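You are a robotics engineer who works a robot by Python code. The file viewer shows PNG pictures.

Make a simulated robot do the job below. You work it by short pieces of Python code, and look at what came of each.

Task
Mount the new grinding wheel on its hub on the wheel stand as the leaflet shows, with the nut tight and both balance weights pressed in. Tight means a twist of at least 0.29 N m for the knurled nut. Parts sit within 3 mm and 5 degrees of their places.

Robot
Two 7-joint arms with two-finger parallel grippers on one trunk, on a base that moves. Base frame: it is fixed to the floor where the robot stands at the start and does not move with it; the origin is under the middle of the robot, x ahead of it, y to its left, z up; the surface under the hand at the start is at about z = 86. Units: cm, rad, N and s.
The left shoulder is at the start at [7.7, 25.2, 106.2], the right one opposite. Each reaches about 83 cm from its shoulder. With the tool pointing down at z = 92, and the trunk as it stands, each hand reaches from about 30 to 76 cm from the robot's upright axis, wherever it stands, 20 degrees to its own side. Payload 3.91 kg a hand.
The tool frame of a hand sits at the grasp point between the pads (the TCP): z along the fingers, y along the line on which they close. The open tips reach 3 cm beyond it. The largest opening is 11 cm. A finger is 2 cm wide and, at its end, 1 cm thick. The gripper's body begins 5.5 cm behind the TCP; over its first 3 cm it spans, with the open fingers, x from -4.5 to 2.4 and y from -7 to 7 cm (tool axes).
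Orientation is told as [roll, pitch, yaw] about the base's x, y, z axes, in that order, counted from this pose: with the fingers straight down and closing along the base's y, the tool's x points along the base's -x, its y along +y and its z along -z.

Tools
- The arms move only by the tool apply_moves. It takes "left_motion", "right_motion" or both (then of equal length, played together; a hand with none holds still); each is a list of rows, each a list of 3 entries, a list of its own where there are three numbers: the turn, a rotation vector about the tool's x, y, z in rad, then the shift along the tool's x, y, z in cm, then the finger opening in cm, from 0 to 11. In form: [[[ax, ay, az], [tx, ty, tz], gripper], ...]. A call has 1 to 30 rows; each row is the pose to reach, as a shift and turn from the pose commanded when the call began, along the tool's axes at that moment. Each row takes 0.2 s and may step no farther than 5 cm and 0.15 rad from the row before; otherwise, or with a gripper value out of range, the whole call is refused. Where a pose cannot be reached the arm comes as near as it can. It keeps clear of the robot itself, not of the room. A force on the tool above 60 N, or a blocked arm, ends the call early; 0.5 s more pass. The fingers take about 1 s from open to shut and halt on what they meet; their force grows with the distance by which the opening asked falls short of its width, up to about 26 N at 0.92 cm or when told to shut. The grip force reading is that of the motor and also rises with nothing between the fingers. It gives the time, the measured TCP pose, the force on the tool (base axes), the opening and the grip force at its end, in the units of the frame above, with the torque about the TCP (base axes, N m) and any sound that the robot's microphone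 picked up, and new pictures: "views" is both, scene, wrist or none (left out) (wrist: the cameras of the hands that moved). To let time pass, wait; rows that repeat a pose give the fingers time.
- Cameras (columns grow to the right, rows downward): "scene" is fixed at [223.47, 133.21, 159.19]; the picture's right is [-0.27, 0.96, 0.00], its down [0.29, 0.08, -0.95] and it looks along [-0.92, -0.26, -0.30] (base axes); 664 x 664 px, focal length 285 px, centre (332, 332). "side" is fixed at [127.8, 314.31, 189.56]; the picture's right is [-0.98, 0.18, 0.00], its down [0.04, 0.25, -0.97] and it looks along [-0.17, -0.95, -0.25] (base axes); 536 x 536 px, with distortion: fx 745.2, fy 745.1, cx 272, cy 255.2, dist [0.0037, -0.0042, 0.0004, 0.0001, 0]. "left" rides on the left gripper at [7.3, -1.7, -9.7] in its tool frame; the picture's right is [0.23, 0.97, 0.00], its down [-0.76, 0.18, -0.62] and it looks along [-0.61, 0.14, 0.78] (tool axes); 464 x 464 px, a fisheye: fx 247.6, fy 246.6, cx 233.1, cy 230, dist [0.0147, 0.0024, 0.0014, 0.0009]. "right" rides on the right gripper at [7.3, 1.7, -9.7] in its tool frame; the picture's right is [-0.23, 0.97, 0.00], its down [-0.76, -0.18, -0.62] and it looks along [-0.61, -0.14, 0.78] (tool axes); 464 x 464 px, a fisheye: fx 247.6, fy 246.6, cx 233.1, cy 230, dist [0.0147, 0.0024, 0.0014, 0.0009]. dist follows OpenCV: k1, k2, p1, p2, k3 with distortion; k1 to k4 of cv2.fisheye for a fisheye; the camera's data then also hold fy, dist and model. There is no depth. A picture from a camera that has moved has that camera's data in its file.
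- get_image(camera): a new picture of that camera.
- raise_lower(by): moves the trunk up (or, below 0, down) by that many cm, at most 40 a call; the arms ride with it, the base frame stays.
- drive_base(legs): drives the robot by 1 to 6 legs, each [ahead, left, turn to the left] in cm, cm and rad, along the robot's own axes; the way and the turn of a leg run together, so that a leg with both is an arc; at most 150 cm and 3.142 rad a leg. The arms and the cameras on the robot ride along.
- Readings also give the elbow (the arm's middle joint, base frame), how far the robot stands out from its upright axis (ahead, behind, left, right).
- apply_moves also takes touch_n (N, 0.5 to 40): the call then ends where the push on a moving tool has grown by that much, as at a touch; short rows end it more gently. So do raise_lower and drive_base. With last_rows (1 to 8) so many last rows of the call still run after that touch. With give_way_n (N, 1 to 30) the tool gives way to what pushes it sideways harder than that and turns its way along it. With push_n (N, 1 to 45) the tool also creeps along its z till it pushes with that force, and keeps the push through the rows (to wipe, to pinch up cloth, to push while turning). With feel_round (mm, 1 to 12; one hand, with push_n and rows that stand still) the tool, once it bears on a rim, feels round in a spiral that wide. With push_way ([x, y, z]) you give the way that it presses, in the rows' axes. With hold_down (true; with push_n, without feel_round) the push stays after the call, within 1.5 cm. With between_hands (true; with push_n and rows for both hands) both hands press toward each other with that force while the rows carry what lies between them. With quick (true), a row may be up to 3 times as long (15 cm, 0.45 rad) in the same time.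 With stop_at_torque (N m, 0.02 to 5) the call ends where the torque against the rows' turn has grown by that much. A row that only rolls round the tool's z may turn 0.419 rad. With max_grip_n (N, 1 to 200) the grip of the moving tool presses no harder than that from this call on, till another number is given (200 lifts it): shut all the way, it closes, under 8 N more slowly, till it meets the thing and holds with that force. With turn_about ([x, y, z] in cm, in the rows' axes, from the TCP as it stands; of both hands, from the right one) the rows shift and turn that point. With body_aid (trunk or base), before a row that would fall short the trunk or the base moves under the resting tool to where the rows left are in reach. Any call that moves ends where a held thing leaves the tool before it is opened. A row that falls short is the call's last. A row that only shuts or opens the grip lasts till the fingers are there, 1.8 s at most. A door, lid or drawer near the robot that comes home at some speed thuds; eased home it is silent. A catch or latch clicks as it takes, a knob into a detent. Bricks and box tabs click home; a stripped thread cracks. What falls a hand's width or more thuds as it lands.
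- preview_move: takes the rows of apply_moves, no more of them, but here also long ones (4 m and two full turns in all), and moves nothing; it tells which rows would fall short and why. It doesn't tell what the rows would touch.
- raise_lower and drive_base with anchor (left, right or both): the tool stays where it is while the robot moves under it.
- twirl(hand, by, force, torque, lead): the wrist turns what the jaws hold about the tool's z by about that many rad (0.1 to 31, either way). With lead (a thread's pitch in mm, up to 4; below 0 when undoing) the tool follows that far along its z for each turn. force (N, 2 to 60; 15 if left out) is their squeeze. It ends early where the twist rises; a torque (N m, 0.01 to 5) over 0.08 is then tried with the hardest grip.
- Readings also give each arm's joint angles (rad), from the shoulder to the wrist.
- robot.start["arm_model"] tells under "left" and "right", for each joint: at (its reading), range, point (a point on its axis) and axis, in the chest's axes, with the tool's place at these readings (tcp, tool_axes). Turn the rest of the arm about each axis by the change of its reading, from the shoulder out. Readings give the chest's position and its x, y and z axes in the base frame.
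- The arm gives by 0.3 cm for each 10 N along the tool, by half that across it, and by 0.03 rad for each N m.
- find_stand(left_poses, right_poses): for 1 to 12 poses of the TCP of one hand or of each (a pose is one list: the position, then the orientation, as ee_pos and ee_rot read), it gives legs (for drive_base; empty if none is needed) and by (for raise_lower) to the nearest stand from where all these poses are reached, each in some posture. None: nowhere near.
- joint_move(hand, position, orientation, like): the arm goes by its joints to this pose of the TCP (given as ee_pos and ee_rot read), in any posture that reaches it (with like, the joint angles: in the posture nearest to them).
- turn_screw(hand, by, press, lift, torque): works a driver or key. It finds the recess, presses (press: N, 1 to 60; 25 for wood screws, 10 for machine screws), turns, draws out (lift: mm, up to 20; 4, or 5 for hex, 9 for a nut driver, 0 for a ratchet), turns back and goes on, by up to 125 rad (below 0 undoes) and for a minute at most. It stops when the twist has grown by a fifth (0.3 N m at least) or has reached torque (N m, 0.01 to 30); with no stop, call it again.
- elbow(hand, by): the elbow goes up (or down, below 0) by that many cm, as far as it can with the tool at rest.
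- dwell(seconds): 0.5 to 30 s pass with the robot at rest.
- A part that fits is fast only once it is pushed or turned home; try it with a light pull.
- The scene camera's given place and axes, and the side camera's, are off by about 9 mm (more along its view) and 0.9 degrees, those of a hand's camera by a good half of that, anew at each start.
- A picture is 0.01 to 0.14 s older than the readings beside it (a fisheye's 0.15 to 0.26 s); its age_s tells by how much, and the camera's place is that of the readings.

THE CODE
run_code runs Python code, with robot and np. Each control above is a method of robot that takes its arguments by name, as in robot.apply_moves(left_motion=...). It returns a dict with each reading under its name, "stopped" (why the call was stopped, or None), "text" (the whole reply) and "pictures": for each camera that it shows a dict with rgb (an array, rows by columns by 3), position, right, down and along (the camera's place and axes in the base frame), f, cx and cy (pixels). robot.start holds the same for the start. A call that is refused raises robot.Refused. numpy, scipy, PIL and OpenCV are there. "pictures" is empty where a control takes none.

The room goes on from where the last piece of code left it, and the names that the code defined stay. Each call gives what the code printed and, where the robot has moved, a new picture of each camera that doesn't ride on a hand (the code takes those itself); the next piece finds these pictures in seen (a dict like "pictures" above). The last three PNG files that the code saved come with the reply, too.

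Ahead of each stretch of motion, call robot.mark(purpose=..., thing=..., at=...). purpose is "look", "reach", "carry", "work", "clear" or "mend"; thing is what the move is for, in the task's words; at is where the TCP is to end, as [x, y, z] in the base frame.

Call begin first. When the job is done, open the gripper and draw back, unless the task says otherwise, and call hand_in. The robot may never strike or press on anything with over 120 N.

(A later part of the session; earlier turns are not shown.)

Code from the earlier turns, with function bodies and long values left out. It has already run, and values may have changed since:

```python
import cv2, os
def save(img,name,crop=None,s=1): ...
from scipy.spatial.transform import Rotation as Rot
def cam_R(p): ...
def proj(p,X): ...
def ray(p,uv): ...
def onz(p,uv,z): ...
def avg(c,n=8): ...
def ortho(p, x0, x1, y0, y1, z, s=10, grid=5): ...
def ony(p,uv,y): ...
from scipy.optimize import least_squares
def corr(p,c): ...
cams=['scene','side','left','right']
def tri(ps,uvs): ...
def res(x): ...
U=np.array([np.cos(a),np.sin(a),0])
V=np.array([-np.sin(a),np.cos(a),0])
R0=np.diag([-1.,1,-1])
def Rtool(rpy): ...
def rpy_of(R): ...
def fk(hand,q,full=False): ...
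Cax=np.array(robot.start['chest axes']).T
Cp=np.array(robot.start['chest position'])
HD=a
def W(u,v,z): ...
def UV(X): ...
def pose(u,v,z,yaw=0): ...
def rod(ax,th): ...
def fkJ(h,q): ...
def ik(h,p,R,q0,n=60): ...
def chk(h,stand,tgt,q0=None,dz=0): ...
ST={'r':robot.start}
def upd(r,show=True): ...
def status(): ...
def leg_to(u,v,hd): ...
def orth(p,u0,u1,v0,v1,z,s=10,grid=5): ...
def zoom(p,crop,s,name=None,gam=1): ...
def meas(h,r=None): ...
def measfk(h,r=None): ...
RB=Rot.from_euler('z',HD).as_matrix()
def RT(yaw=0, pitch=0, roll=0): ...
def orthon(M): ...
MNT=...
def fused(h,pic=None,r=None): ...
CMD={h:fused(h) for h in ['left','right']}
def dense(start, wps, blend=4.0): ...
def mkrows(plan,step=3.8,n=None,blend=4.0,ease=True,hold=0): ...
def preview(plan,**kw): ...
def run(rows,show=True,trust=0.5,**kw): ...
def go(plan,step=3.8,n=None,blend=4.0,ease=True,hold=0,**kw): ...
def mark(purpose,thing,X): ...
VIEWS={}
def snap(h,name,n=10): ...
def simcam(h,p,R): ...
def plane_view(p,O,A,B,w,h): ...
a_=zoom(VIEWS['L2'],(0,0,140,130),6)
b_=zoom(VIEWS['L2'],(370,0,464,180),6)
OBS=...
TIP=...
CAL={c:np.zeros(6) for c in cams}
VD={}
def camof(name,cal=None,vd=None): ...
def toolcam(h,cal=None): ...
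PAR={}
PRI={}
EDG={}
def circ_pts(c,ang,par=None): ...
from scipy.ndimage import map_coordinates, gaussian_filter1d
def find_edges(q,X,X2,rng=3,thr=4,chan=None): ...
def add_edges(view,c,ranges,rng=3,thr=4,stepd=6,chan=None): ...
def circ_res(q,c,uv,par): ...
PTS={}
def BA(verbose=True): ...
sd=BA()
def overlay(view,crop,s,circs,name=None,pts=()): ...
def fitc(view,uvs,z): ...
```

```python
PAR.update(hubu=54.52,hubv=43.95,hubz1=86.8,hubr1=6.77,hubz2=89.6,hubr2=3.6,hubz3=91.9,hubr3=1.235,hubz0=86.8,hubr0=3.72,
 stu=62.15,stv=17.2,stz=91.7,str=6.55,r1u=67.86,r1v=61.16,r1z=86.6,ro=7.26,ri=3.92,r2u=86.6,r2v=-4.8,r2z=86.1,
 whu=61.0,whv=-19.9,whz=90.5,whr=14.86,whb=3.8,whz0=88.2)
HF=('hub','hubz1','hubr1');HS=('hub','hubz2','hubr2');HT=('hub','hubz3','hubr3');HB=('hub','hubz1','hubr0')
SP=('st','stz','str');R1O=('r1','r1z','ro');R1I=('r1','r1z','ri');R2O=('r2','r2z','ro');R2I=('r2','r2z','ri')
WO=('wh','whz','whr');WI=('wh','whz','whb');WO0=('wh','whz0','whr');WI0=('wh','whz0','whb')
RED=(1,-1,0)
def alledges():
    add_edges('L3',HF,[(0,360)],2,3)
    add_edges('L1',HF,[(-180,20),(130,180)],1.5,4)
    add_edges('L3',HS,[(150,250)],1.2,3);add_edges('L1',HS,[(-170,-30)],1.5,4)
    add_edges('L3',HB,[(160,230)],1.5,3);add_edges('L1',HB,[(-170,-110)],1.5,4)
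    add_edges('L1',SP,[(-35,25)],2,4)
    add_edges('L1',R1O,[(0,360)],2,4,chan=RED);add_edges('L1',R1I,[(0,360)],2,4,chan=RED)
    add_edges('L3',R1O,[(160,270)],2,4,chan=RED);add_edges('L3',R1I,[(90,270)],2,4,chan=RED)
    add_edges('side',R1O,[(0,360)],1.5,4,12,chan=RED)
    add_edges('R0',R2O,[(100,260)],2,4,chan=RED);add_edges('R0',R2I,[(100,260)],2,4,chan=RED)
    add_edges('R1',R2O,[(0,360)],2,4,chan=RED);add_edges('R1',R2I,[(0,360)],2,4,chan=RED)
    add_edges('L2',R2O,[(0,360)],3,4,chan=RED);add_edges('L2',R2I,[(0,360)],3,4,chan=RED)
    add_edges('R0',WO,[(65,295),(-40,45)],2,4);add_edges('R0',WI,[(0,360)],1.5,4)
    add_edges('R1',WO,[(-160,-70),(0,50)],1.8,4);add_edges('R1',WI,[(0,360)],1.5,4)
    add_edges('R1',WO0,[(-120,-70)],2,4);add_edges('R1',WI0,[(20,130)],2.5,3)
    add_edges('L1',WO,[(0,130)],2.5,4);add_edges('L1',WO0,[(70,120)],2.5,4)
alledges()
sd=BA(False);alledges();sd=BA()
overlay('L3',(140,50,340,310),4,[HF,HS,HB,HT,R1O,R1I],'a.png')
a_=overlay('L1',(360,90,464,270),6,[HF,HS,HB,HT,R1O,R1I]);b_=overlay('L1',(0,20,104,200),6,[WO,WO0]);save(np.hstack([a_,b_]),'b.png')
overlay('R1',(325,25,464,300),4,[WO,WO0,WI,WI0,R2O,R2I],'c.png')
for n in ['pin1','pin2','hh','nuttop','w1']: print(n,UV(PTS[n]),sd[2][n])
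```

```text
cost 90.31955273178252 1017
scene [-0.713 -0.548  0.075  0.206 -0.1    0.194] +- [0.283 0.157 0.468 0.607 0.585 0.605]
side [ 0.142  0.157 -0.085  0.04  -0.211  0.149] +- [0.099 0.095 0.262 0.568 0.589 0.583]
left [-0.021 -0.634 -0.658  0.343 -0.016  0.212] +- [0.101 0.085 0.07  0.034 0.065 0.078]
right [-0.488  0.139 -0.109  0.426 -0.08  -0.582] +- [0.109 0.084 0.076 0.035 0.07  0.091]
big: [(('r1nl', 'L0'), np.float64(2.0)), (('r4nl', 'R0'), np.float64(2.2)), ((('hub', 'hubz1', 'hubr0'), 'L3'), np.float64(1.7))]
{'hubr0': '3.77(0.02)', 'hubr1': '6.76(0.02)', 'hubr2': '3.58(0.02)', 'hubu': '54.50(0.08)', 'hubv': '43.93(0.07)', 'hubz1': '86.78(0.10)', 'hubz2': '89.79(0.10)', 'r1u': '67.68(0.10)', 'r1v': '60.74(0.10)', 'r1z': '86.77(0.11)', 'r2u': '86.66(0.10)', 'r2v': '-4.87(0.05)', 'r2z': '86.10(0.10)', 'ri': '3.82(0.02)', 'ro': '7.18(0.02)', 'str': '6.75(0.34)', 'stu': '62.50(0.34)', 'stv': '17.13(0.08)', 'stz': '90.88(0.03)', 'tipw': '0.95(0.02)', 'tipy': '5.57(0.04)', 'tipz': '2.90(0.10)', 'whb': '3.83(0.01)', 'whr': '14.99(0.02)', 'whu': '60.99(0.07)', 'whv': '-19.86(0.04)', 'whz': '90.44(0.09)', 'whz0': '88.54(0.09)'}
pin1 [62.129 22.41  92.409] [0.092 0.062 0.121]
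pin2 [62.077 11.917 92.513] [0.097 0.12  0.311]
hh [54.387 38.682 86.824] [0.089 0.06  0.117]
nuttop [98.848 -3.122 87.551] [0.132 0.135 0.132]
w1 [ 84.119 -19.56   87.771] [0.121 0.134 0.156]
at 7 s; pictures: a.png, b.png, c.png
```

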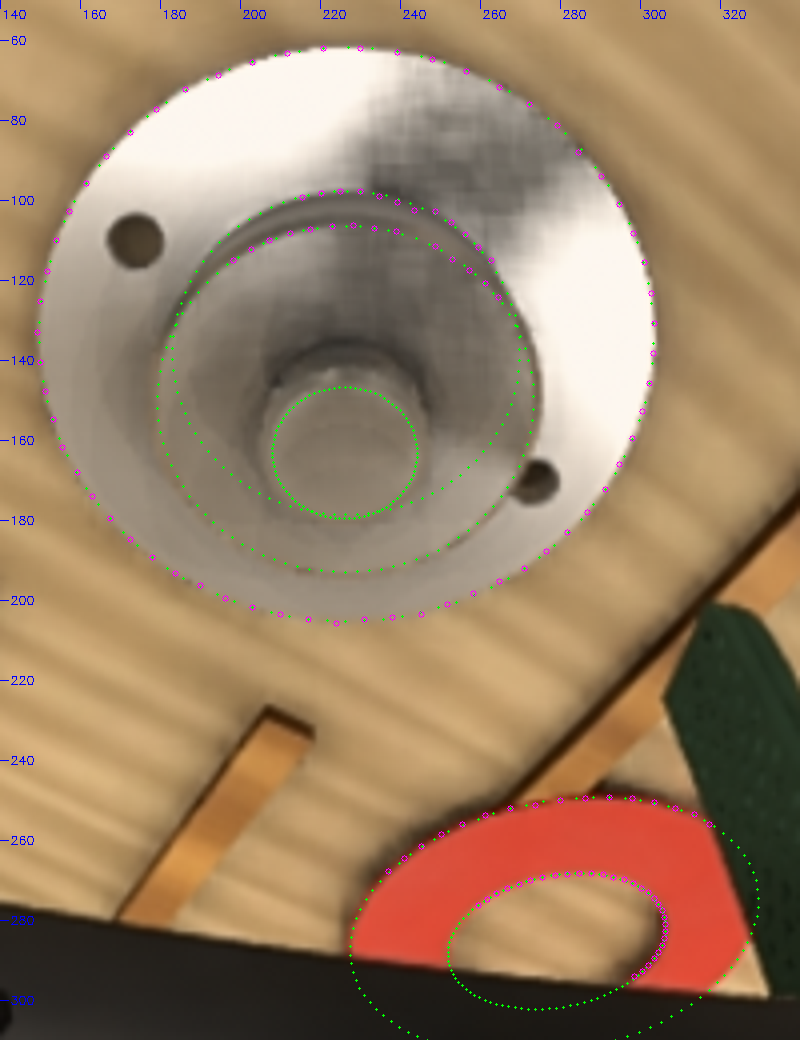

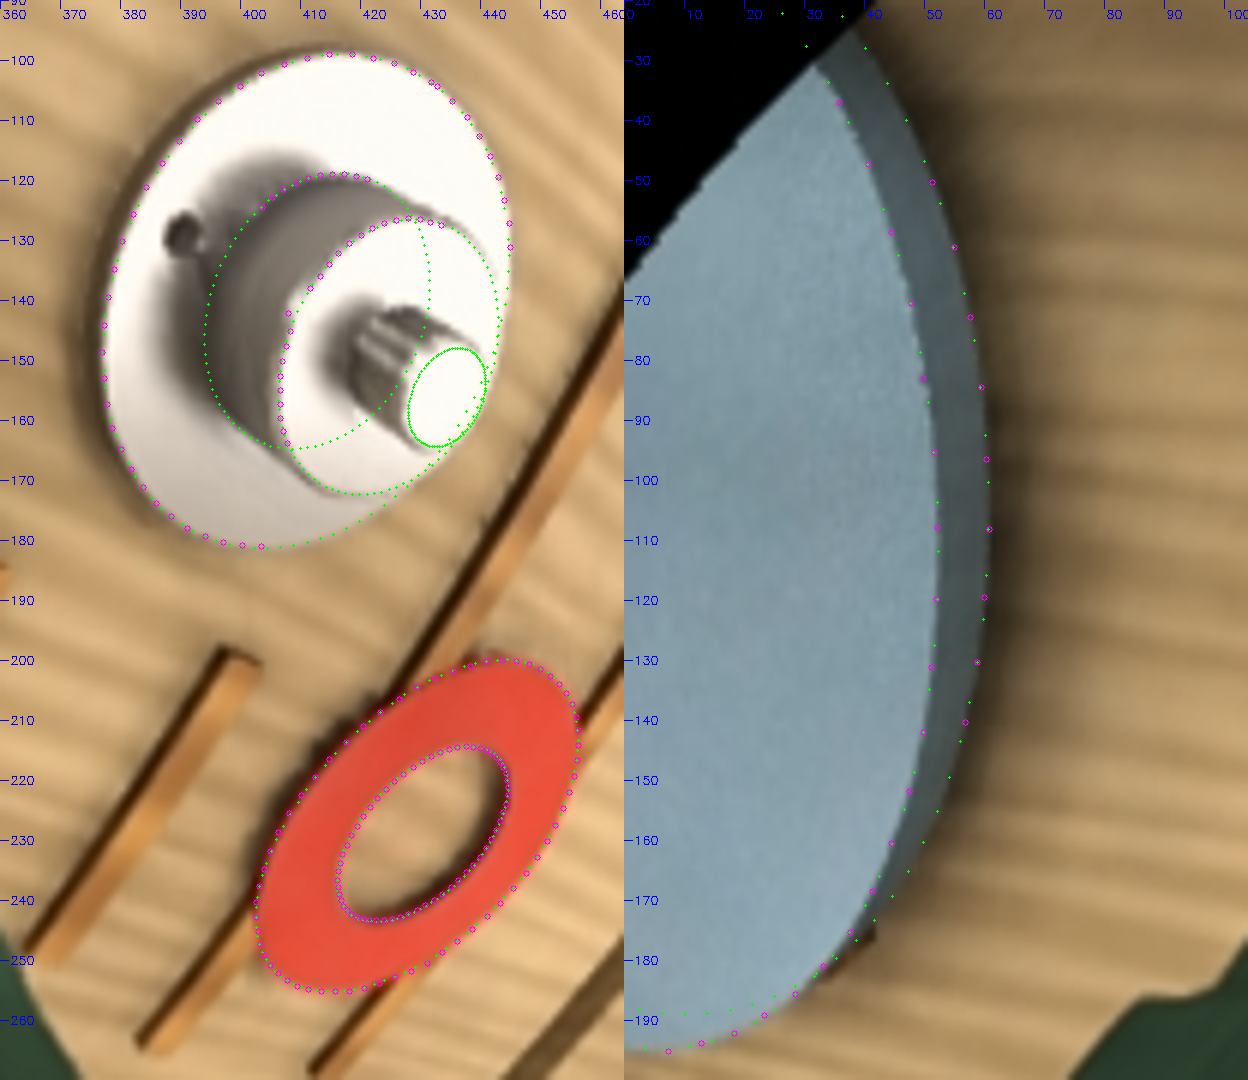

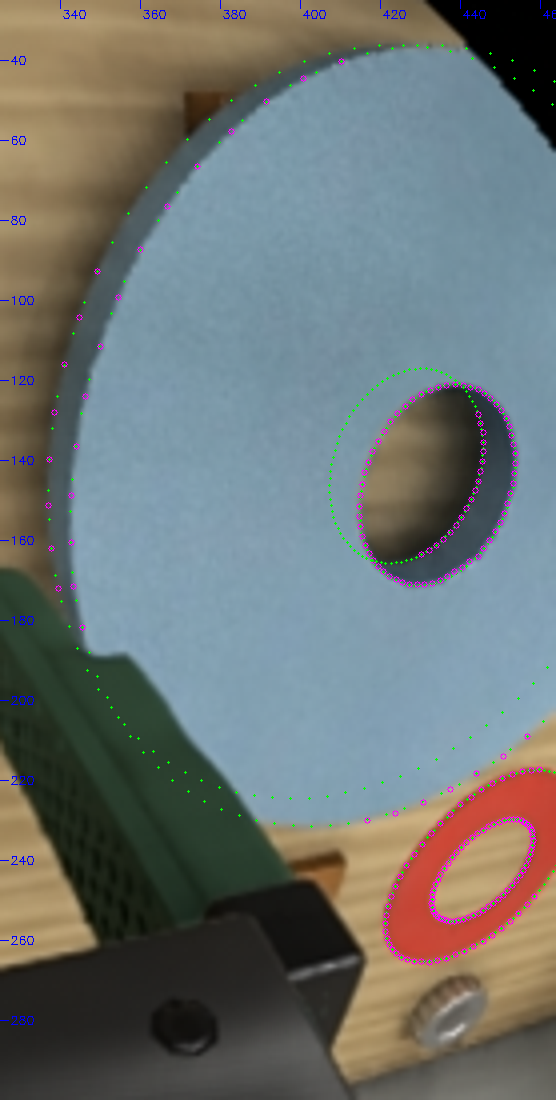

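```python
print('pins',UV(onz(camof('L1'),[OBS['pin1']['L1'],OBS['pin2']['L1']],92.42)))
print('holes',UV(onz(camof('L3'),[OBS['hh']['L3'],OBS['hh2']['L3']],86.8)))
gp=W(54.5,43.93,90.35)
mark('reach','hub',gp)
go({'left':[(W(54.5,43.93,95),RT(20,0),10),(gp,RT(20,0),9.2)]},step=2.5)
def grip(h,w,hold=0,**kw):
    return run({h+'_motion':[[[0,0,0],[0,0,0],w]]*(1+hold)},**kw)
grip('left',0)
p=snap('left','L4',10);save(p['rgb'],'a.png',None,2.4)
```

```text
pins [[62.13  22.417 92.42 ]
 [62.114 11.905 92.42 ]]
holes [[54.394 38.7   86.8  ]
 [54.594 49.088 86.8  ]]
t 8.9 stopped: None
  left uvz [54.455 44.065 90.31 ] rpy [-0.     0.344 19.95 ] w 9.23 gf 0.0 F [ 0.19  -0.874  0.5  ] T [-0.016 -0.013 -0.02 ] q [ 2.061  1.595 -1.391  2.288 -1.494  1.655 -2.115]
  right uvz [ 56.099 -47.91  107.43 ] rpy [-0.115  0.     0.813] w 11.0 gf 0.1 F [0.327 0.391 0.1  ] T [-0.03  -0.011  0.   ] q [ 0.922  2.117 -0.161  1.887  2.129 -1.627  0.188]
  base uv [20.124  2.771] hd 1.0 chest z 107.32
  > left joints allow a turn about the tool's z of: [0.873, -5.061]
   left fused [54.519 44.1   90.344] minus aim [ 0.019  0.17  -0.006] rot deg [-0.097  0.36  -0.093]
t 10.0 stopped: None
  left uvz [54.666 44.042 90.39 ] rpy [-0.172  0.057 19.835] w 7.5 gf 25.9 F [ 1.136 -4.604  0.7  ] T [ 0.055 -0.02  -0.23 ] q [ 2.061  1.595 -1.389  2.288 -1.496  1.649 -2.117]
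  right uvz [ 56.054 -47.933 107.42 ] rpy [0.    0.    0.813] w 11.0 gf 0.0 F [-0.688  0.217 -0.3  ] T [-0.017 -0.027 -0.05 ] q [ 0.922  2.117 -0.161  1.887  2.129 -1.627  0.188]
  base uv [20.13   2.764] hd 1.0 chest z 107.32
  > left joints allow a turn about the tool's z of: [0.873, -5.061]
   left fused [54.676 44.032 90.376] minus aim [0.166 0.017 0.029] rot deg [-0.123 -0.21  -0.144]
at 10 s; pictures: scene, side, a.png
```

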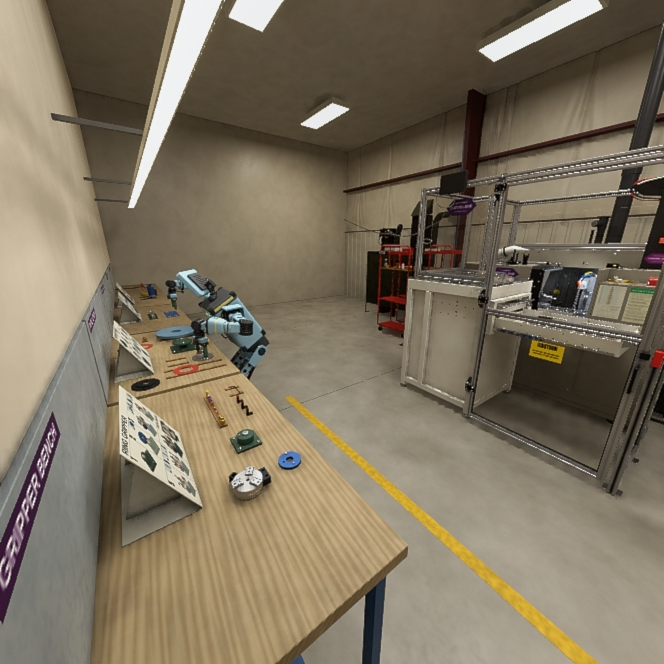

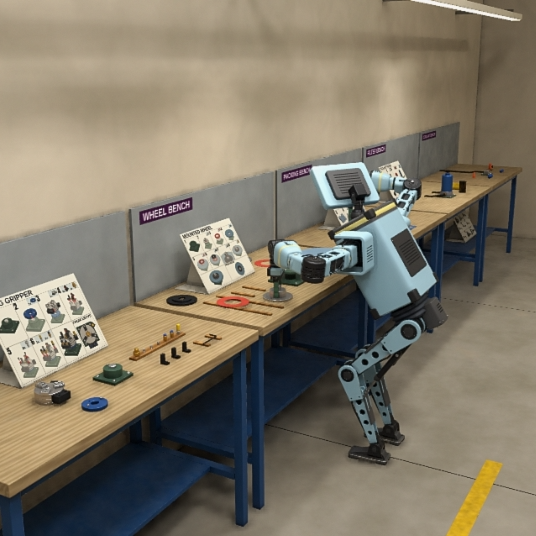

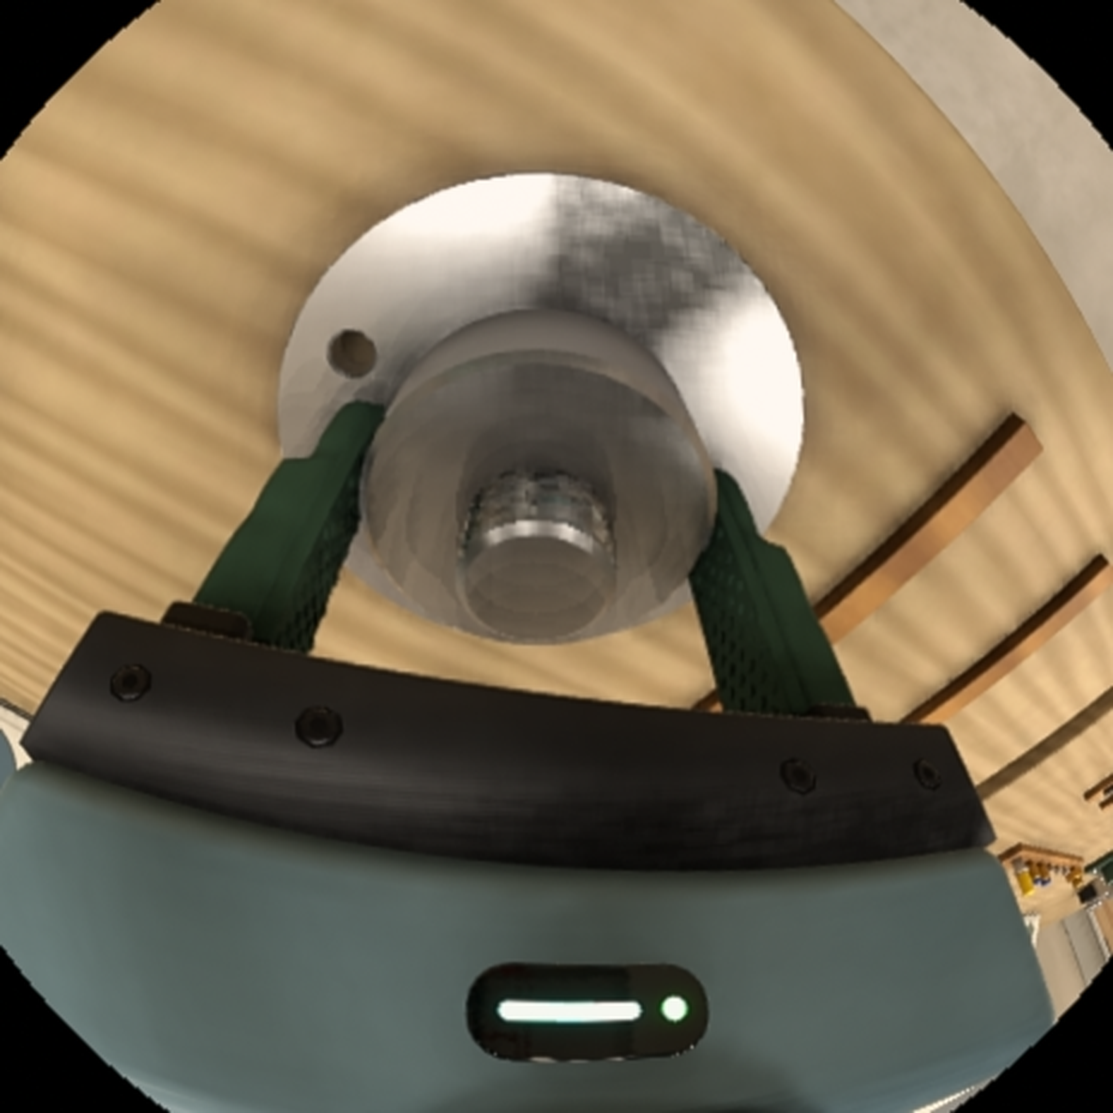

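```python
mark('carry','hub',W(62.1,17.16,96.1))
plan={'left':[(W(54.6,44,99.3),RT(20,0),0),(W(62.1,17.16,99.3),RT(21,0),0),(W(62.1,17.16,97.8),RT(21,0),0)]}
preview(plan)
go(plan,blend=5)
p=snap('left','L5',12);save(p['rgb'],'a.png',None,2.4)
```

```text
every row is in reach
t 12.0 stopped: stopped in row 8 (left hand): the held thing left the tool; the commanded pose is now the measured one
  left uvz [57.806 32.093 99.15 ] rpy [ 0.458 -0.172 20.752] w 0.0 gf 20.3 F [-0.203  0.093  0.   ] T [ 0.013 -0.016  0.   ] q [ 2.32   1.154 -1.351  2.25  -1.265  1.829 -1.655]
  right uvz [ 55.957 -47.844 107.53 ] rpy [-0.115  0.     0.813] w 11.0 gf 0.2 F [ 0.046  0.422 -0.1  ] T [ 0.036  0.003 -0.01 ] q [ 0.922  2.121 -0.161  1.885  2.133 -1.627  0.187]
  base uv [20.112  2.787] hd 1.0 chest z 107.18
  > left joints allow a turn about the tool's z of: [1.396, -4.712]
  > stopped in row 8 (left hand): the held thing left the tool; the commanded pose is now the measured one
   left fused [57.838 32.007 99.206] minus aim [-4.262 14.847  1.406] rot deg [ 0.439  0.028 -0.265]
at 12 s; pictures: scene, side, a.png
```

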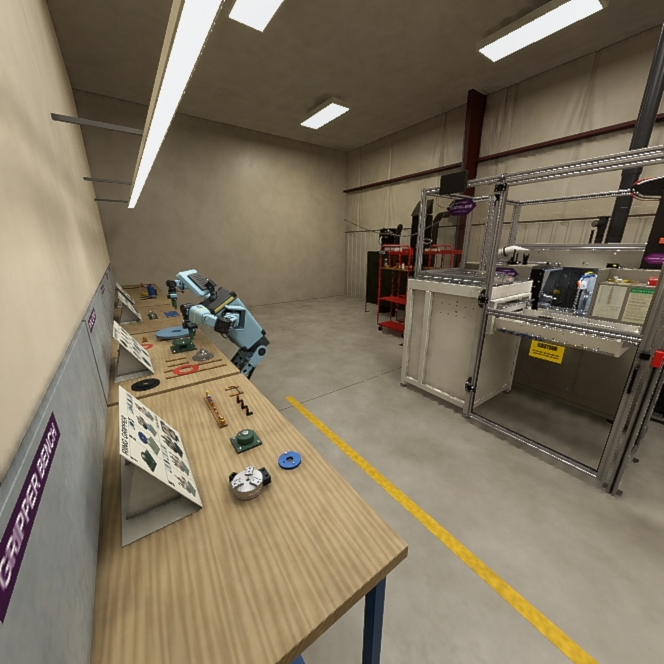

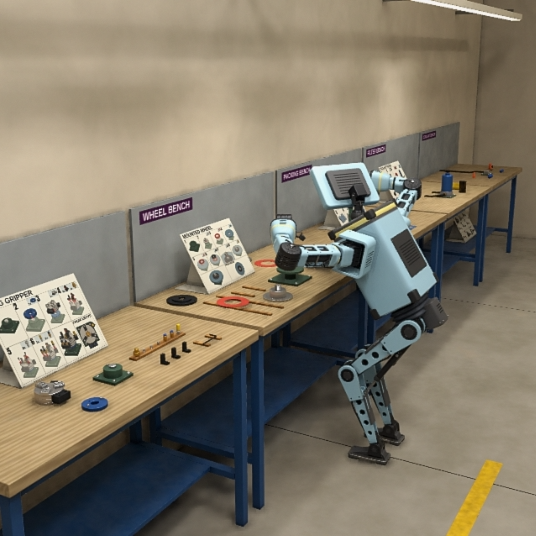

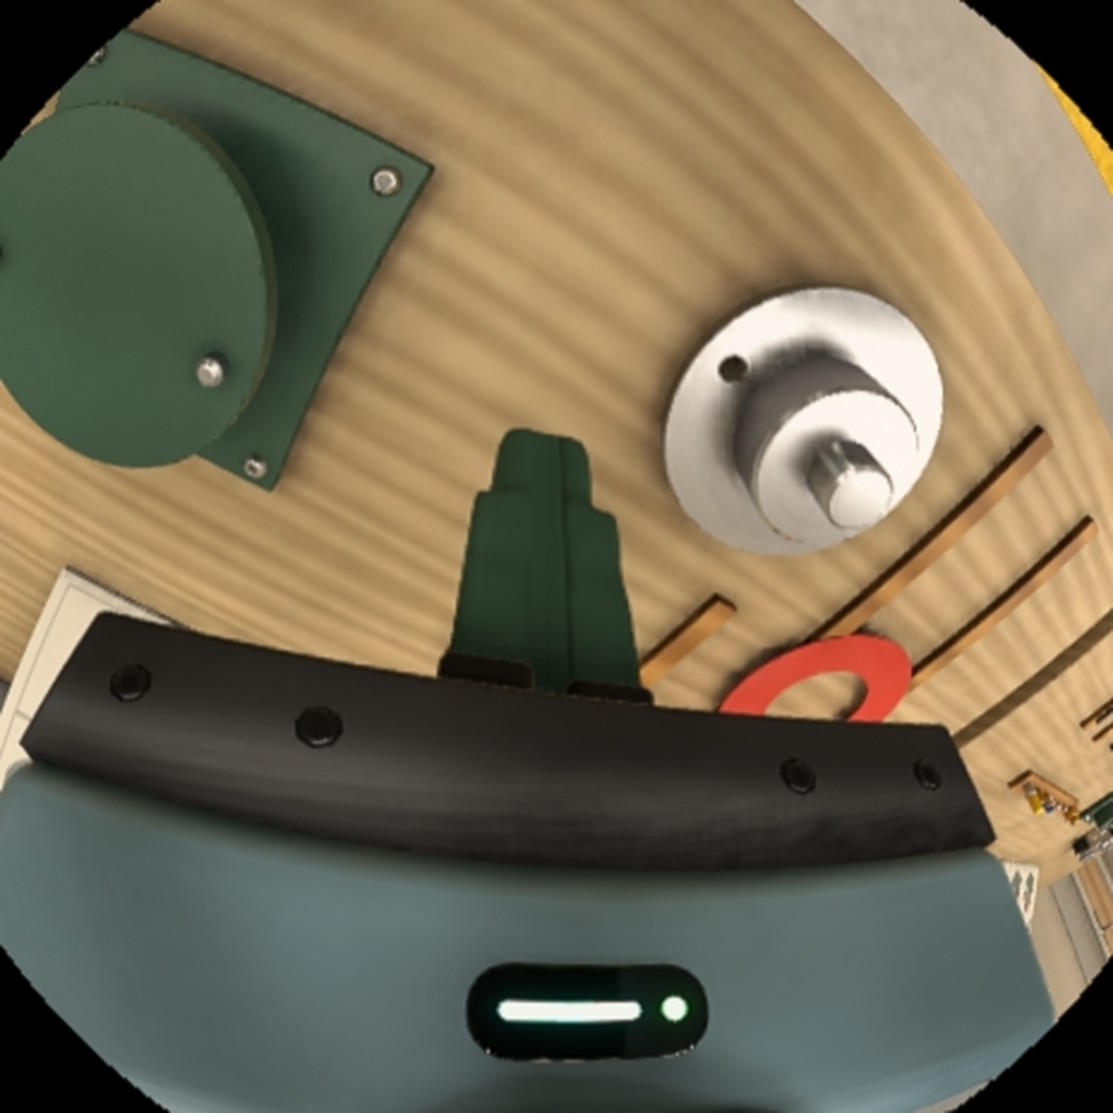

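```python
print(ST['r']['text'])
overlay('L5',(265,105,405,245),7,[HF,HS,HB,HT],'a.png',[PTS['hh']])
overlay('L5',(0,0,200,220),5,[SP],'b.png',[PTS[n] for n in ['pin1','pin2','S1','S2','S3','C2','C3']])
overlay('L4',(100,60,350,290),4.5,[HF,HS,HB,HT],'c.png',[PTS['hh']])
```

```text
t: 12.0
left_ee_pos: [65.16, -11.21, 99.15]
left_ee_rot: [0.008, -0.003, -0.315]
left_wrist_force: [-0.1, 0.2, 0.0]
left_wrist_torque: [0.0, -0.02, 0.0]
left_grip_width: 0.0
left_grip_force: 20.3
left_joint angles: [2.32, 1.154, -1.351, 2.25, -1.265, 1.829, -1.655]
left_elbow: [68.79, 18.04, 109.68]
right_ee_pos: [13.63, -72.35, 107.53]
right_ee_rot: [-0.002, 0.0, -0.663]
right_wrist_force: [0.3, 0.3, -0.1]
right_wrist_torque: [0.03, -0.02, -0.01]
right_grip_width: 11.0
right_grip_force: 0.2
right_joint angles: [0.922, 2.121, -0.161, 1.885, 2.133, -1.627, 0.187]
right_elbow: [-12.71, -55.87, 123.02]
left joints allow a turn about the tool's z of: [1.396, -4.712]
trunk travel left (down, up): [-32.5, 18.9]
robot x, y, heading: [17.42, -10.43, -0.659]
stands out: [43.2, 31.2, 61.4, 60.9]
chest position: [21.79, -14.34, 107.18]
chest axes: [[0.668, -0.5188, -0.5336], [0.613, 0.7901, -0.0007], [0.4219, -0.3266, 0.8457]]
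stopped in row 8 (left hand): the held thing left the tool; the commanded pose is now the measured one
at 12 s; pictures: a.png, b.png, c.png
```

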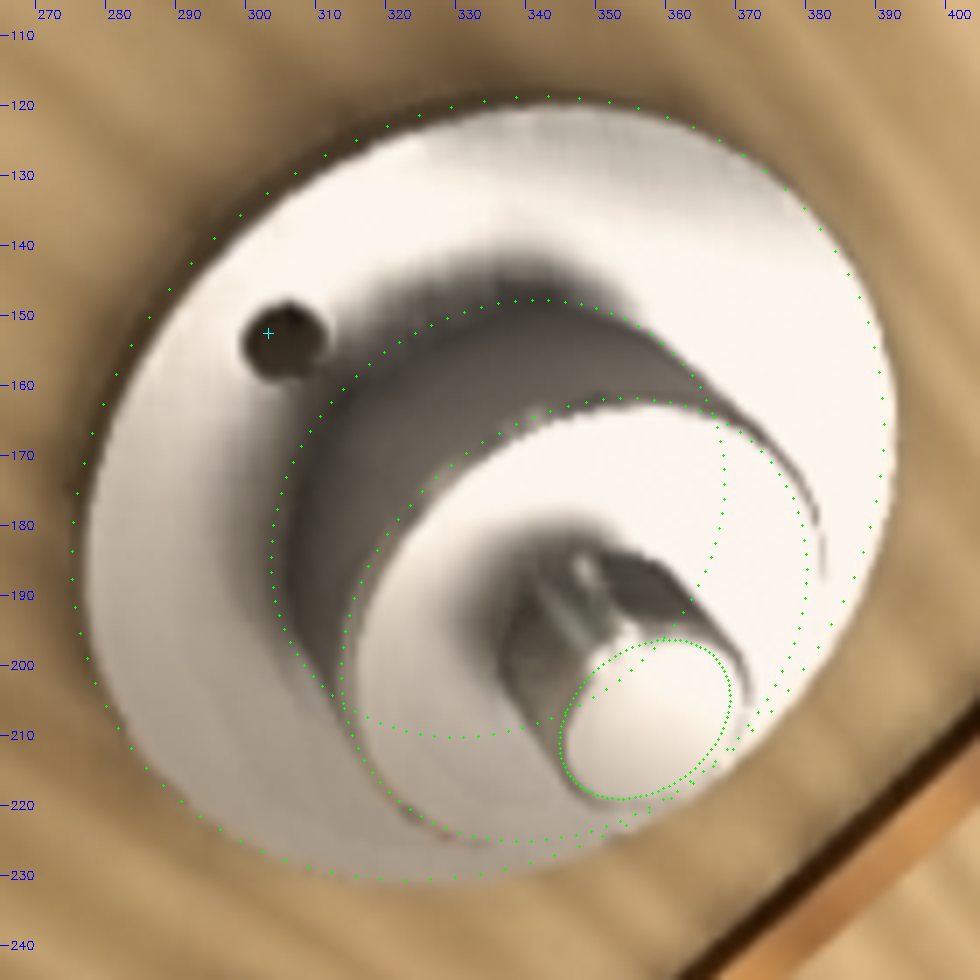

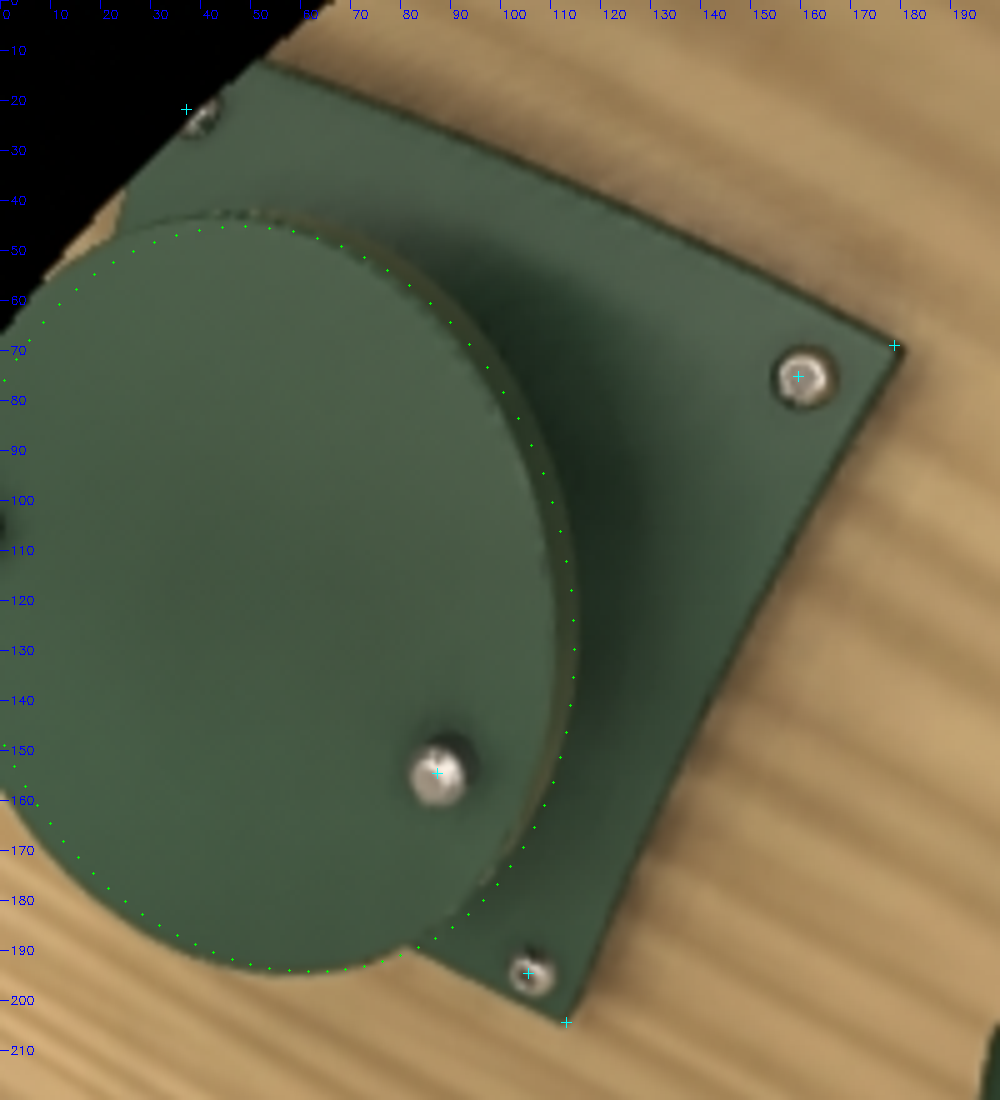

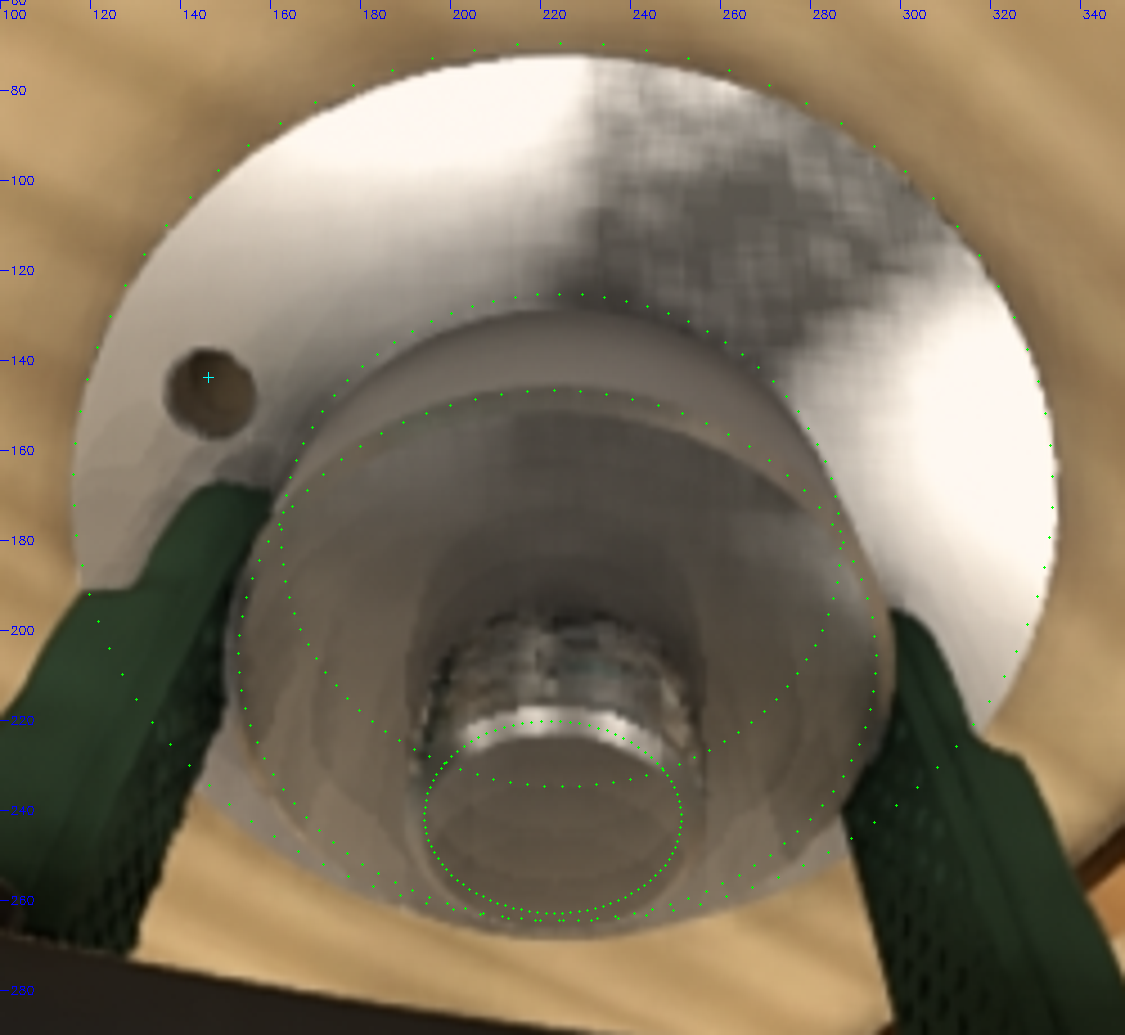

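```python
def RH(az,tilt):
    # fingers point along azimuth az (deg, from +u to the left), tilt from the vertical; camera on the upper side
    return RB@Rot.from_euler('z',az,degrees=True).as_matrix()@Rot.from_euler('y',-tilt,degrees=True).as_matrix()@Rot.from_euler('z',180,degrees=True).as_matrix()@R0
print(UV(RH(-90,55).T))
def chk2(h,stand,p,R,q0):
    u0,v0,hd=stand
    Rz=Rot.from_euler('z',-(HD+np.radians(hd))).as_matrix()
    pr=Rz@(p-W(u0,v0,0)); Rr=Rz@R
    q,e,mg,pts=ik(h,Cax.T@(pr-Cp),Cax.T@Rr,q0)
    return q,e,mg,Cp+Cax@pts[3]
qL=np.array([2.3,0.9,-1.4,2.0,-1.3,1.9,-0.3]);qR=qL*[1,1,-1,1,-1,-1,-1]
def hubposes(c,az=90,tl=55,tr=50):
    RL=RH(-az,tl);RR_=RH(az,tr)
    return (c+[0,0,2.5]-1.8*RL[:,2],RL),(c+[0,0,5.4]-2.0*RR_[:,2],RR_)
for st in [(15,30,0),(12,30,0),(20,30,0)]:
  for az in (90,75):
    print(st,az)
    for c in [W(54.6,44,86),W(54.6,44,94),W(62.1,17.2,94),W(62.1,17.2,91.7)]:
        L,R_=hubposes(c,az)
        for h,(p_,Rr),q0 in [('left',L,qL),('right',R_,qR)]:
            q,e,mg,el=chk2(h,st,p_,Rr,q0);print('  ',h,'err %.1f mg %.2f'%(e,mg),np.round(q,2),np.round(el))
```

```text
[[-0.    -0.574  0.819]
 [-1.    -0.    -0.   ]
 [ 0.    -0.819 -0.574]]
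(15, 30, 0) 90
   left err 0.0 mg 0.26 [ 1.71  1.22 -1.29  2.26 -1.11  0.8  -0.83] [ 21.  56. 101.]
   right err 63.7 mg 0.00 [ 2.97 -0.4   2.57  1.73  2.86 -2.01  1.37] [ 31. -14. 128.]
   left err 0.0 mg 0.24 [ 1.86  1.22 -1.18  2.27 -1.    0.92 -0.69] [ 21.  56. 104.]
   right err 61.4 mg 0.00 [ 2.97 -0.4   2.57  1.66  2.86 -2.01  1.33] [ 31. -14. 128.]
   left err 0.0 mg 0.72 [ 1.97  0.34 -1.31  1.79 -1.52  0.86 -0.19] [ 40.  33. 102.]
   right err 44.9 mg 0.00 [ 2.97 -0.13  2.57  1.55  2.86 -1.81  1.32] [ 32. -22. 129.]
   left err 0.0 mg 0.72 [ 1.93  0.34 -1.33  1.8  -1.55  0.83 -0.21] [ 40.  34. 100.]
   right err 45.4 mg 0.00 [ 2.97 -0.1   2.57  1.61  2.86 -1.77  1.3 ] [ 32. -23. 129.]
(15, 30, 0) 75
   left err 0.0 mg 0.10 [ 1.73  1.3  -1.36  2.41 -1.47  0.6  -0.37] [ 19.  57. 102.]
   right err 65.5 mg 0.00 [ 2.97 -0.4   2.57  1.8   2.86 -1.94  1.56] [ 31. -14. 128.]
   left err 0.0 mg 0.09 [ 1.9   1.3  -1.23  2.43 -1.29  0.76 -0.28] [ 19.  57. 104.]
   right err 0.0 mg 0.30 [ 1.77  0.13 -1.02  2.1   1.07 -1.39 -2.7 ] [ 39. -27.  96.]
   left err 0.0 mg 0.57 [ 2.04  0.36 -1.4   1.94 -1.91  0.81  0.37] [ 40.  34. 104.]
   right err 46.8 mg 0.00 [ 2.97 -0.11  2.57  1.68  2.86 -1.68  1.45] [ 32. -23. 129.]
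   left err 0.0 mg 0.57 [ 1.99  0.36 -1.42  1.94 -1.96  0.79  0.36] [ 40.  34. 102.]
   right err 47.3 mg 0.00 [ 2.97 -0.07  2.57  1.74  2.86 -1.63  1.42] [ 32. -25. 129.]
(12, 30, 0) 90
   left err 0.0 mg 0.37 [ 1.72  1.16 -1.27  2.15 -1.08  0.85 -0.87] [ 23.  55. 100.]
   right err 64.7 mg 0.00 [ 2.97 -0.4   2.57  1.65  2.86 -2.    1.55] [ 31. -14. 128.]
   left err 0.0 mg 0.35 [ 1.86  1.16 -1.18  2.16 -1.    0.97 -0.72] [ 23.  55. 103.]
   right err 62.1 mg 0.00 [ 2.97 -0.4   2.57  1.56  2.86 -2.01  1.51] [ 31. -14. 128.]
   left err 0.0 mg 0.71 [ 1.96  0.31 -1.29  1.67 -1.45  0.89 -0.31] [ 40.  33. 101.]
   right err 45.9 mg 0.00 [ 2.97 -0.1   2.57  1.5   2.86 -1.8   1.39] [ 32. -24. 129.]
   left err 0.0 mg 0.71 [ 1.92  0.31 -1.3   1.68 -1.48  0.86 -0.33] [ 40.  33. 100.]
   right err 127.6 mg 0.00 [ 1.22  2.57  2.56  0.03  1.76 -0.5  -3.  ] [-12. -42. 127.]
(12, 30, 0) 75
   left err 0.0 mg 0.20 [ 1.74  1.24 -1.33  2.31 -1.41  0.64 -0.43] [ 20.  56. 102.]
   right err 66.0 mg 0.00 [ 2.97 -0.4   2.57  1.73  2.86 -1.9   1.68] [ 31. -14. 128.]
   left err 0.0 mg 0.19 [ 1.9   1.24 -1.22  2.32 -1.27  0.79 -0.33] [ 21.  56. 104.]
   right err 0.0 mg 0.23 [ 1.81  0.16 -1.04  2.01  1.13 -1.31 -2.77] [ 40. -28.  97.]
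   left err 0.0 mg 0.68 [ 2.03  0.34 -1.38  1.83 -1.82  0.8   0.23] [ 40.  34. 103.]
   right err 47.6 mg 0.00 [ 2.97 -0.08  2.57  1.63  2.86 -1.66  1.51] [ 32. -24. 129.]
   left err 0.0 mg 0.68 [ 1.98  0.34 -1.4   1.84 -1.87  0.78  0.23] [ 40.  34. 102.]
   right err 48.2 mg 0.00 [ 2.97 -0.04  2.57  1.69  2.86 -1.61  1.48] [ 32. -26. 129.]
(20, 30, 0) 90
   left err 0.0 mg 0.09 [ 1.7   1.33 -1.33  2.43 -1.16  0.72 -0.78] [ 18.  57. 102.]
   right err 62.1 mg 0.00 [ 2.97 -0.4   2.57  1.88  2.86 -2.01  1.05] [ 31. -14. 128.]
   left err 0.0 mg 0.07 [ 1.87  1.33 -1.19  2.44 -1.01  0.86 -0.63] [ 18.  57. 104.]
   right err 59.9 mg 0.00 [ 2.97 -0.4   2.57  1.82  2.86 -2.01  0.98] [ 31. -14. 128.]
   left err 0.0 mg 0.54 [ 1.99  0.37 -1.35  1.97 -1.64  0.82  0.02] [ 40.  34. 102.]
   right err 43.6 mg 0.00 [ 2.97 -0.22  2.57  1.63  2.86 -1.85  1.21] [ 32. -20. 129.]
   left err 0.0 mg 0.54 [ 1.95  0.37 -1.38  1.98 -1.69  0.79  0.01] [ 39.  35. 101.]
   right err 44.0 mg 0.00 [ 2.97 -0.18  2.57  1.68  2.86 -1.8   1.19] [ 32. -21. 129.]
(20, 30, 0) 75
   left err 3.2 mg 0.00 [ 1.73  1.41 -1.4   2.51 -1.59  0.56 -0.27] [ 16.  58. 103.]
   right err 64.4 mg 0.00 [ 2.97 -0.4   2.57  1.89  2.86 -2.01  1.33] [ 31. -14. 128.]
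   left err 4.0 mg 0.00 [ 1.91  1.42 -1.23  2.51 -1.32  0.71 -0.2 ] [ 16.  58. 105.]
   right err 0.0 mg 0.28 [ 1.73  0.06 -1.02  2.23  1.   -1.51 -2.57] [ 39. -25.  94.]
   left err 0.0 mg 0.41 [ 2.06  0.36 -1.42  2.1  -2.04  0.85  0.58] [ 40.  34. 104.]
   right err 45.6 mg 0.00 [ 2.97 -0.19  2.57  1.74  2.86 -1.72  1.35] [ 32. -21. 129.]
   left err 0.0 mg 0.41 [ 2.    0.36 -1.44  2.11 -2.1   0.84  0.58] [ 40.  34. 102.]
   right err 46.0 mg 0.00 [ 2.97 -0.14  2.57  1.8   2.86 -1.67  1.32] [ 32. -22. 129.]
at 12 s; pictures: none, as the robot has not moved
```

```python
qR=np.array([2.0,0.6,-1.3,2.0,1.8,-1.0,0])
def hubposes(c,az=90,tl=55,tr=45):
    RL=RH(-az,tl);RR_=RT(az,tr)
    return (c+[0,0,2.5]-1.8*RL[:,2],RL),(c+[0,0,5.4]-2.0*RR_[:,2],RR_)
for st in [(16,26,0),(16,30,0),(20,24,0)]:
  for az in (90,):
    print(st,az)
    for c in [W(54.6,44,86),W(54.6,44,94),W(62.1,17.2,94),W(62.1,17.2,91.7)]:
        L,R_=hubposes(c,az)
        for h,(p_,Rr),q0 in [('left',L,qL),('right',R_,qR)]:
            q,e,mg,el=chk2(h,st,p_,Rr,q0);print('  ',h,'err %.1f mg %.2f'%(e,mg),np.round(q,2),np.round(el))
st=(16,27,0)
q1_,e,mg,el=chk2('right',st,W(54.6,28,104),RT(90,45),qR);print(q1_,e,mg)
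q0_=np.array(ST['r']['right_joint angles'])
for t in np.linspace(0,1,9):
    p_,R_,_,pts=fkJ('right',q0_+(q1_-q0_)*t); print(np.round(Cp+Cax@p_+[st[0],st[1],0]),np.round((Cax@R_)[:,2],2),'elbow',np.round(Cp+Cax@pts[3]+[st[0],st[1],0]))
```

```text
(16, 26, 0) 90
   left err 0.0 mg 0.26 [ 1.71  1.35 -1.31  2.26 -0.97  0.83 -1.  ] [ 17.  57. 103.]
   right err 0.0 mg 0.56 [ 2.06  0.16 -1.5   1.91  1.36 -0.88  0.23] [ 41. -28. 104.]
   left err 0.0 mg 0.24 [ 1.86  1.36 -1.2   2.27 -0.88  0.97 -0.84] [ 17.  57. 105.]
   right err 0.0 mg 0.55 [ 2.2   0.15 -1.39  1.88  1.55 -0.96  0.21] [ 41. -27. 109.]
   left err 0.0 mg 0.61 [ 1.95  0.46 -1.29  1.9  -1.49  0.86 -0.2 ] [ 38.  37. 101.]
   right err 0.0 mg 0.50 [ 2.02  0.87 -1.17  2.02  1.96 -1.17 -0.45] [ 31. -49. 105.]
   left err 0.0 mg 0.61 [ 1.91  0.46 -1.31  1.91 -1.53  0.84 -0.22] [ 38.  37. 100.]
   right err 0.0 mg 0.48 [ 1.97  0.88 -1.19  2.03  1.93 -1.13 -0.47] [ 31. -49. 104.]
(16, 30, 0) 90
   left err 0.0 mg 0.22 [ 1.71  1.25 -1.3   2.29 -1.11  0.78 -0.82] [ 20.  56. 101.]
   right err 0.0 mg 0.50 [ 2.05  0.28 -1.48  2.01  1.38 -0.89  0.2 ] [ 40. -32. 104.]
   left err 0.0 mg 0.21 [ 1.86  1.24 -1.19  2.31 -1.    0.91 -0.68] [ 21.  56. 104.]
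   right err 0.0 mg 0.53 [ 2.18  0.26 -1.36  1.98  1.56 -0.98  0.19] [ 41. -31. 108.]
   left err 0.0 mg 0.68 [ 1.97  0.34 -1.32  1.83 -1.54  0.85 -0.15] [ 40.  34. 102.]
   right err 0.0 mg 0.50 [ 1.99  0.97 -1.13  2.01  2.03 -1.21 -0.54] [ 29. -51. 104.]
   left err 0.0 mg 0.68 [ 1.93  0.35 -1.34  1.83 -1.58  0.82 -0.16] [ 39.  34. 100.]
   right err 0.0 mg 0.48 [ 1.95  0.98 -1.16  2.03  2.   -1.17 -0.57] [ 28. -51. 103.]
(20, 24, 0) 90
   left err 0.0 mg 0.15 [ 1.72  1.51 -1.36  2.36 -0.91  0.81 -1.1 ] [ 13.  58. 105.]
   right err 0.0 mg 0.49 [ 2.09  0.08 -1.53  1.97  1.26 -0.88  0.4 ] [ 41. -25. 105.]
   left err 0.0 mg 0.13 [ 1.88  1.52 -1.22  2.38 -0.8   0.96 -0.92] [ 12.  58. 106.]
   right err 0.0 mg 0.48 [ 2.24  0.08 -1.41  1.93  1.47 -0.94  0.37] [ 41. -25. 110.]
   left err 0.0 mg 0.43 [ 1.96  0.55 -1.31  2.08 -1.55  0.84 -0.08] [ 37.  40. 102.]
   right err 0.0 mg 0.35 [ 2.03  0.87 -1.18  2.16  1.91 -1.11 -0.3 ] [ 31. -49. 105.]
   left err 0.0 mg 0.43 [ 1.92  0.55 -1.33  2.08 -1.59  0.81 -0.09] [ 37.  40. 100.]
   right err 0.0 mg 0.34 [ 1.99  0.89 -1.2   2.18  1.87 -1.08 -0.32] [ 31. -49. 104.]
[ 2.158  0.602 -1.212  2.169  1.776 -1.079  0.037] 2.7494107776540678e-14 0.3444749122488382
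[ 51. -24. 107.] [ 0. -0. -1.] elbow [ 20. -27. 123.]
[ 53. -22. 103.] [ 0.09  0.16 -0.98] elbow [ 21. -30. 117.]
[ 56. -19. 100.] [ 0.16  0.31 -0.94] elbow [ 23. -31. 111.]
[ 59. -13.  98.] [ 0.2   0.45 -0.87] elbow [ 27. -31. 106.]
[62. -5. 98.] [ 0.2   0.56 -0.8 ] elbow [ 32. -30. 103.]
[63.  3. 99.] [ 0.18  0.65 -0.74] elbow [ 38. -28. 102.]
[ 62.  12. 101.] [ 0.13  0.7  -0.7 ] elbow [ 44. -25. 102.]
[ 59.  21. 103.] [ 0.06  0.72 -0.69] elbow [ 49. -20. 104.]
[ 55.  28. 104.] [-0.    0.71 -0.71] elbow [ 53. -15. 108.]
at 12 s; pictures: none, as the robot has not moved
```

```python
def drive(u,v,hd,**kw):
    b0=np.array(ST['r']['robot x, y, heading'])
    r=upd(robot.drive_base(legs=[leg_to(u,v,np.radians(hd))],**kw))
    for h in CMD: CMD[h]=fused(h)
    return r
mark('mend','hub',W(53.7,56.2,99.2))
drive(16,27,0)
HUBC=W(54.65,44.05,86)
L,R_=hubposes(HUBC)
preL=(L[0]-5.5*L[1][:,2]+[0,0,1.0],L[1]);preR=(R_[0]-5*R_[1][:,2]+[0,0,1.5],R_[1])
print(UV(preL[0]),UV(preR[0]))
preview({'left':[(preL[0],preL[1],10)]})
preview({'right':[(W(54,22,103),RT(80,40),6),(preR[0],preR[1],4.4)]})
```

```text
t 14.9 stopped: None
  left uvz [54.468 55.714 99.27 ] rpy [ 0.458 -0.172 19.549] w 0.0 gf 20.2 F [ 1.001 -0.607 -0.7  ] T [-0.002 -0.014 -0.01 ] q [ 2.32   1.155 -1.351  2.25  -1.264  1.829 -1.656]
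  right uvz [ 50.839 -23.923 107.49 ] rpy [ 0.    -0.115 -0.218] w 11.0 gf 0.0 F [-0.329  0.249  1.1  ] T [-0.008 -0.006 -0.02 ] q [ 0.922  2.121 -0.161  1.885  2.133 -1.627  0.187]
  base uv [16.245 26.842] hd -0.6 chest z 107.3
[54.65  50.03  93.687] [54.65 39.1  97.85]
every row is in reach
right hand would fall short: row 16, 17, 18, 19 (row 16: joint 2 at its end (1 is at the shoulder); short by 3.0 cm and 0.035 rad; another posture of the arm reaches the last pose; with body_aid the robot looks for a place from which the rows are in reach)
at 15 s; pictures: scene, side
```

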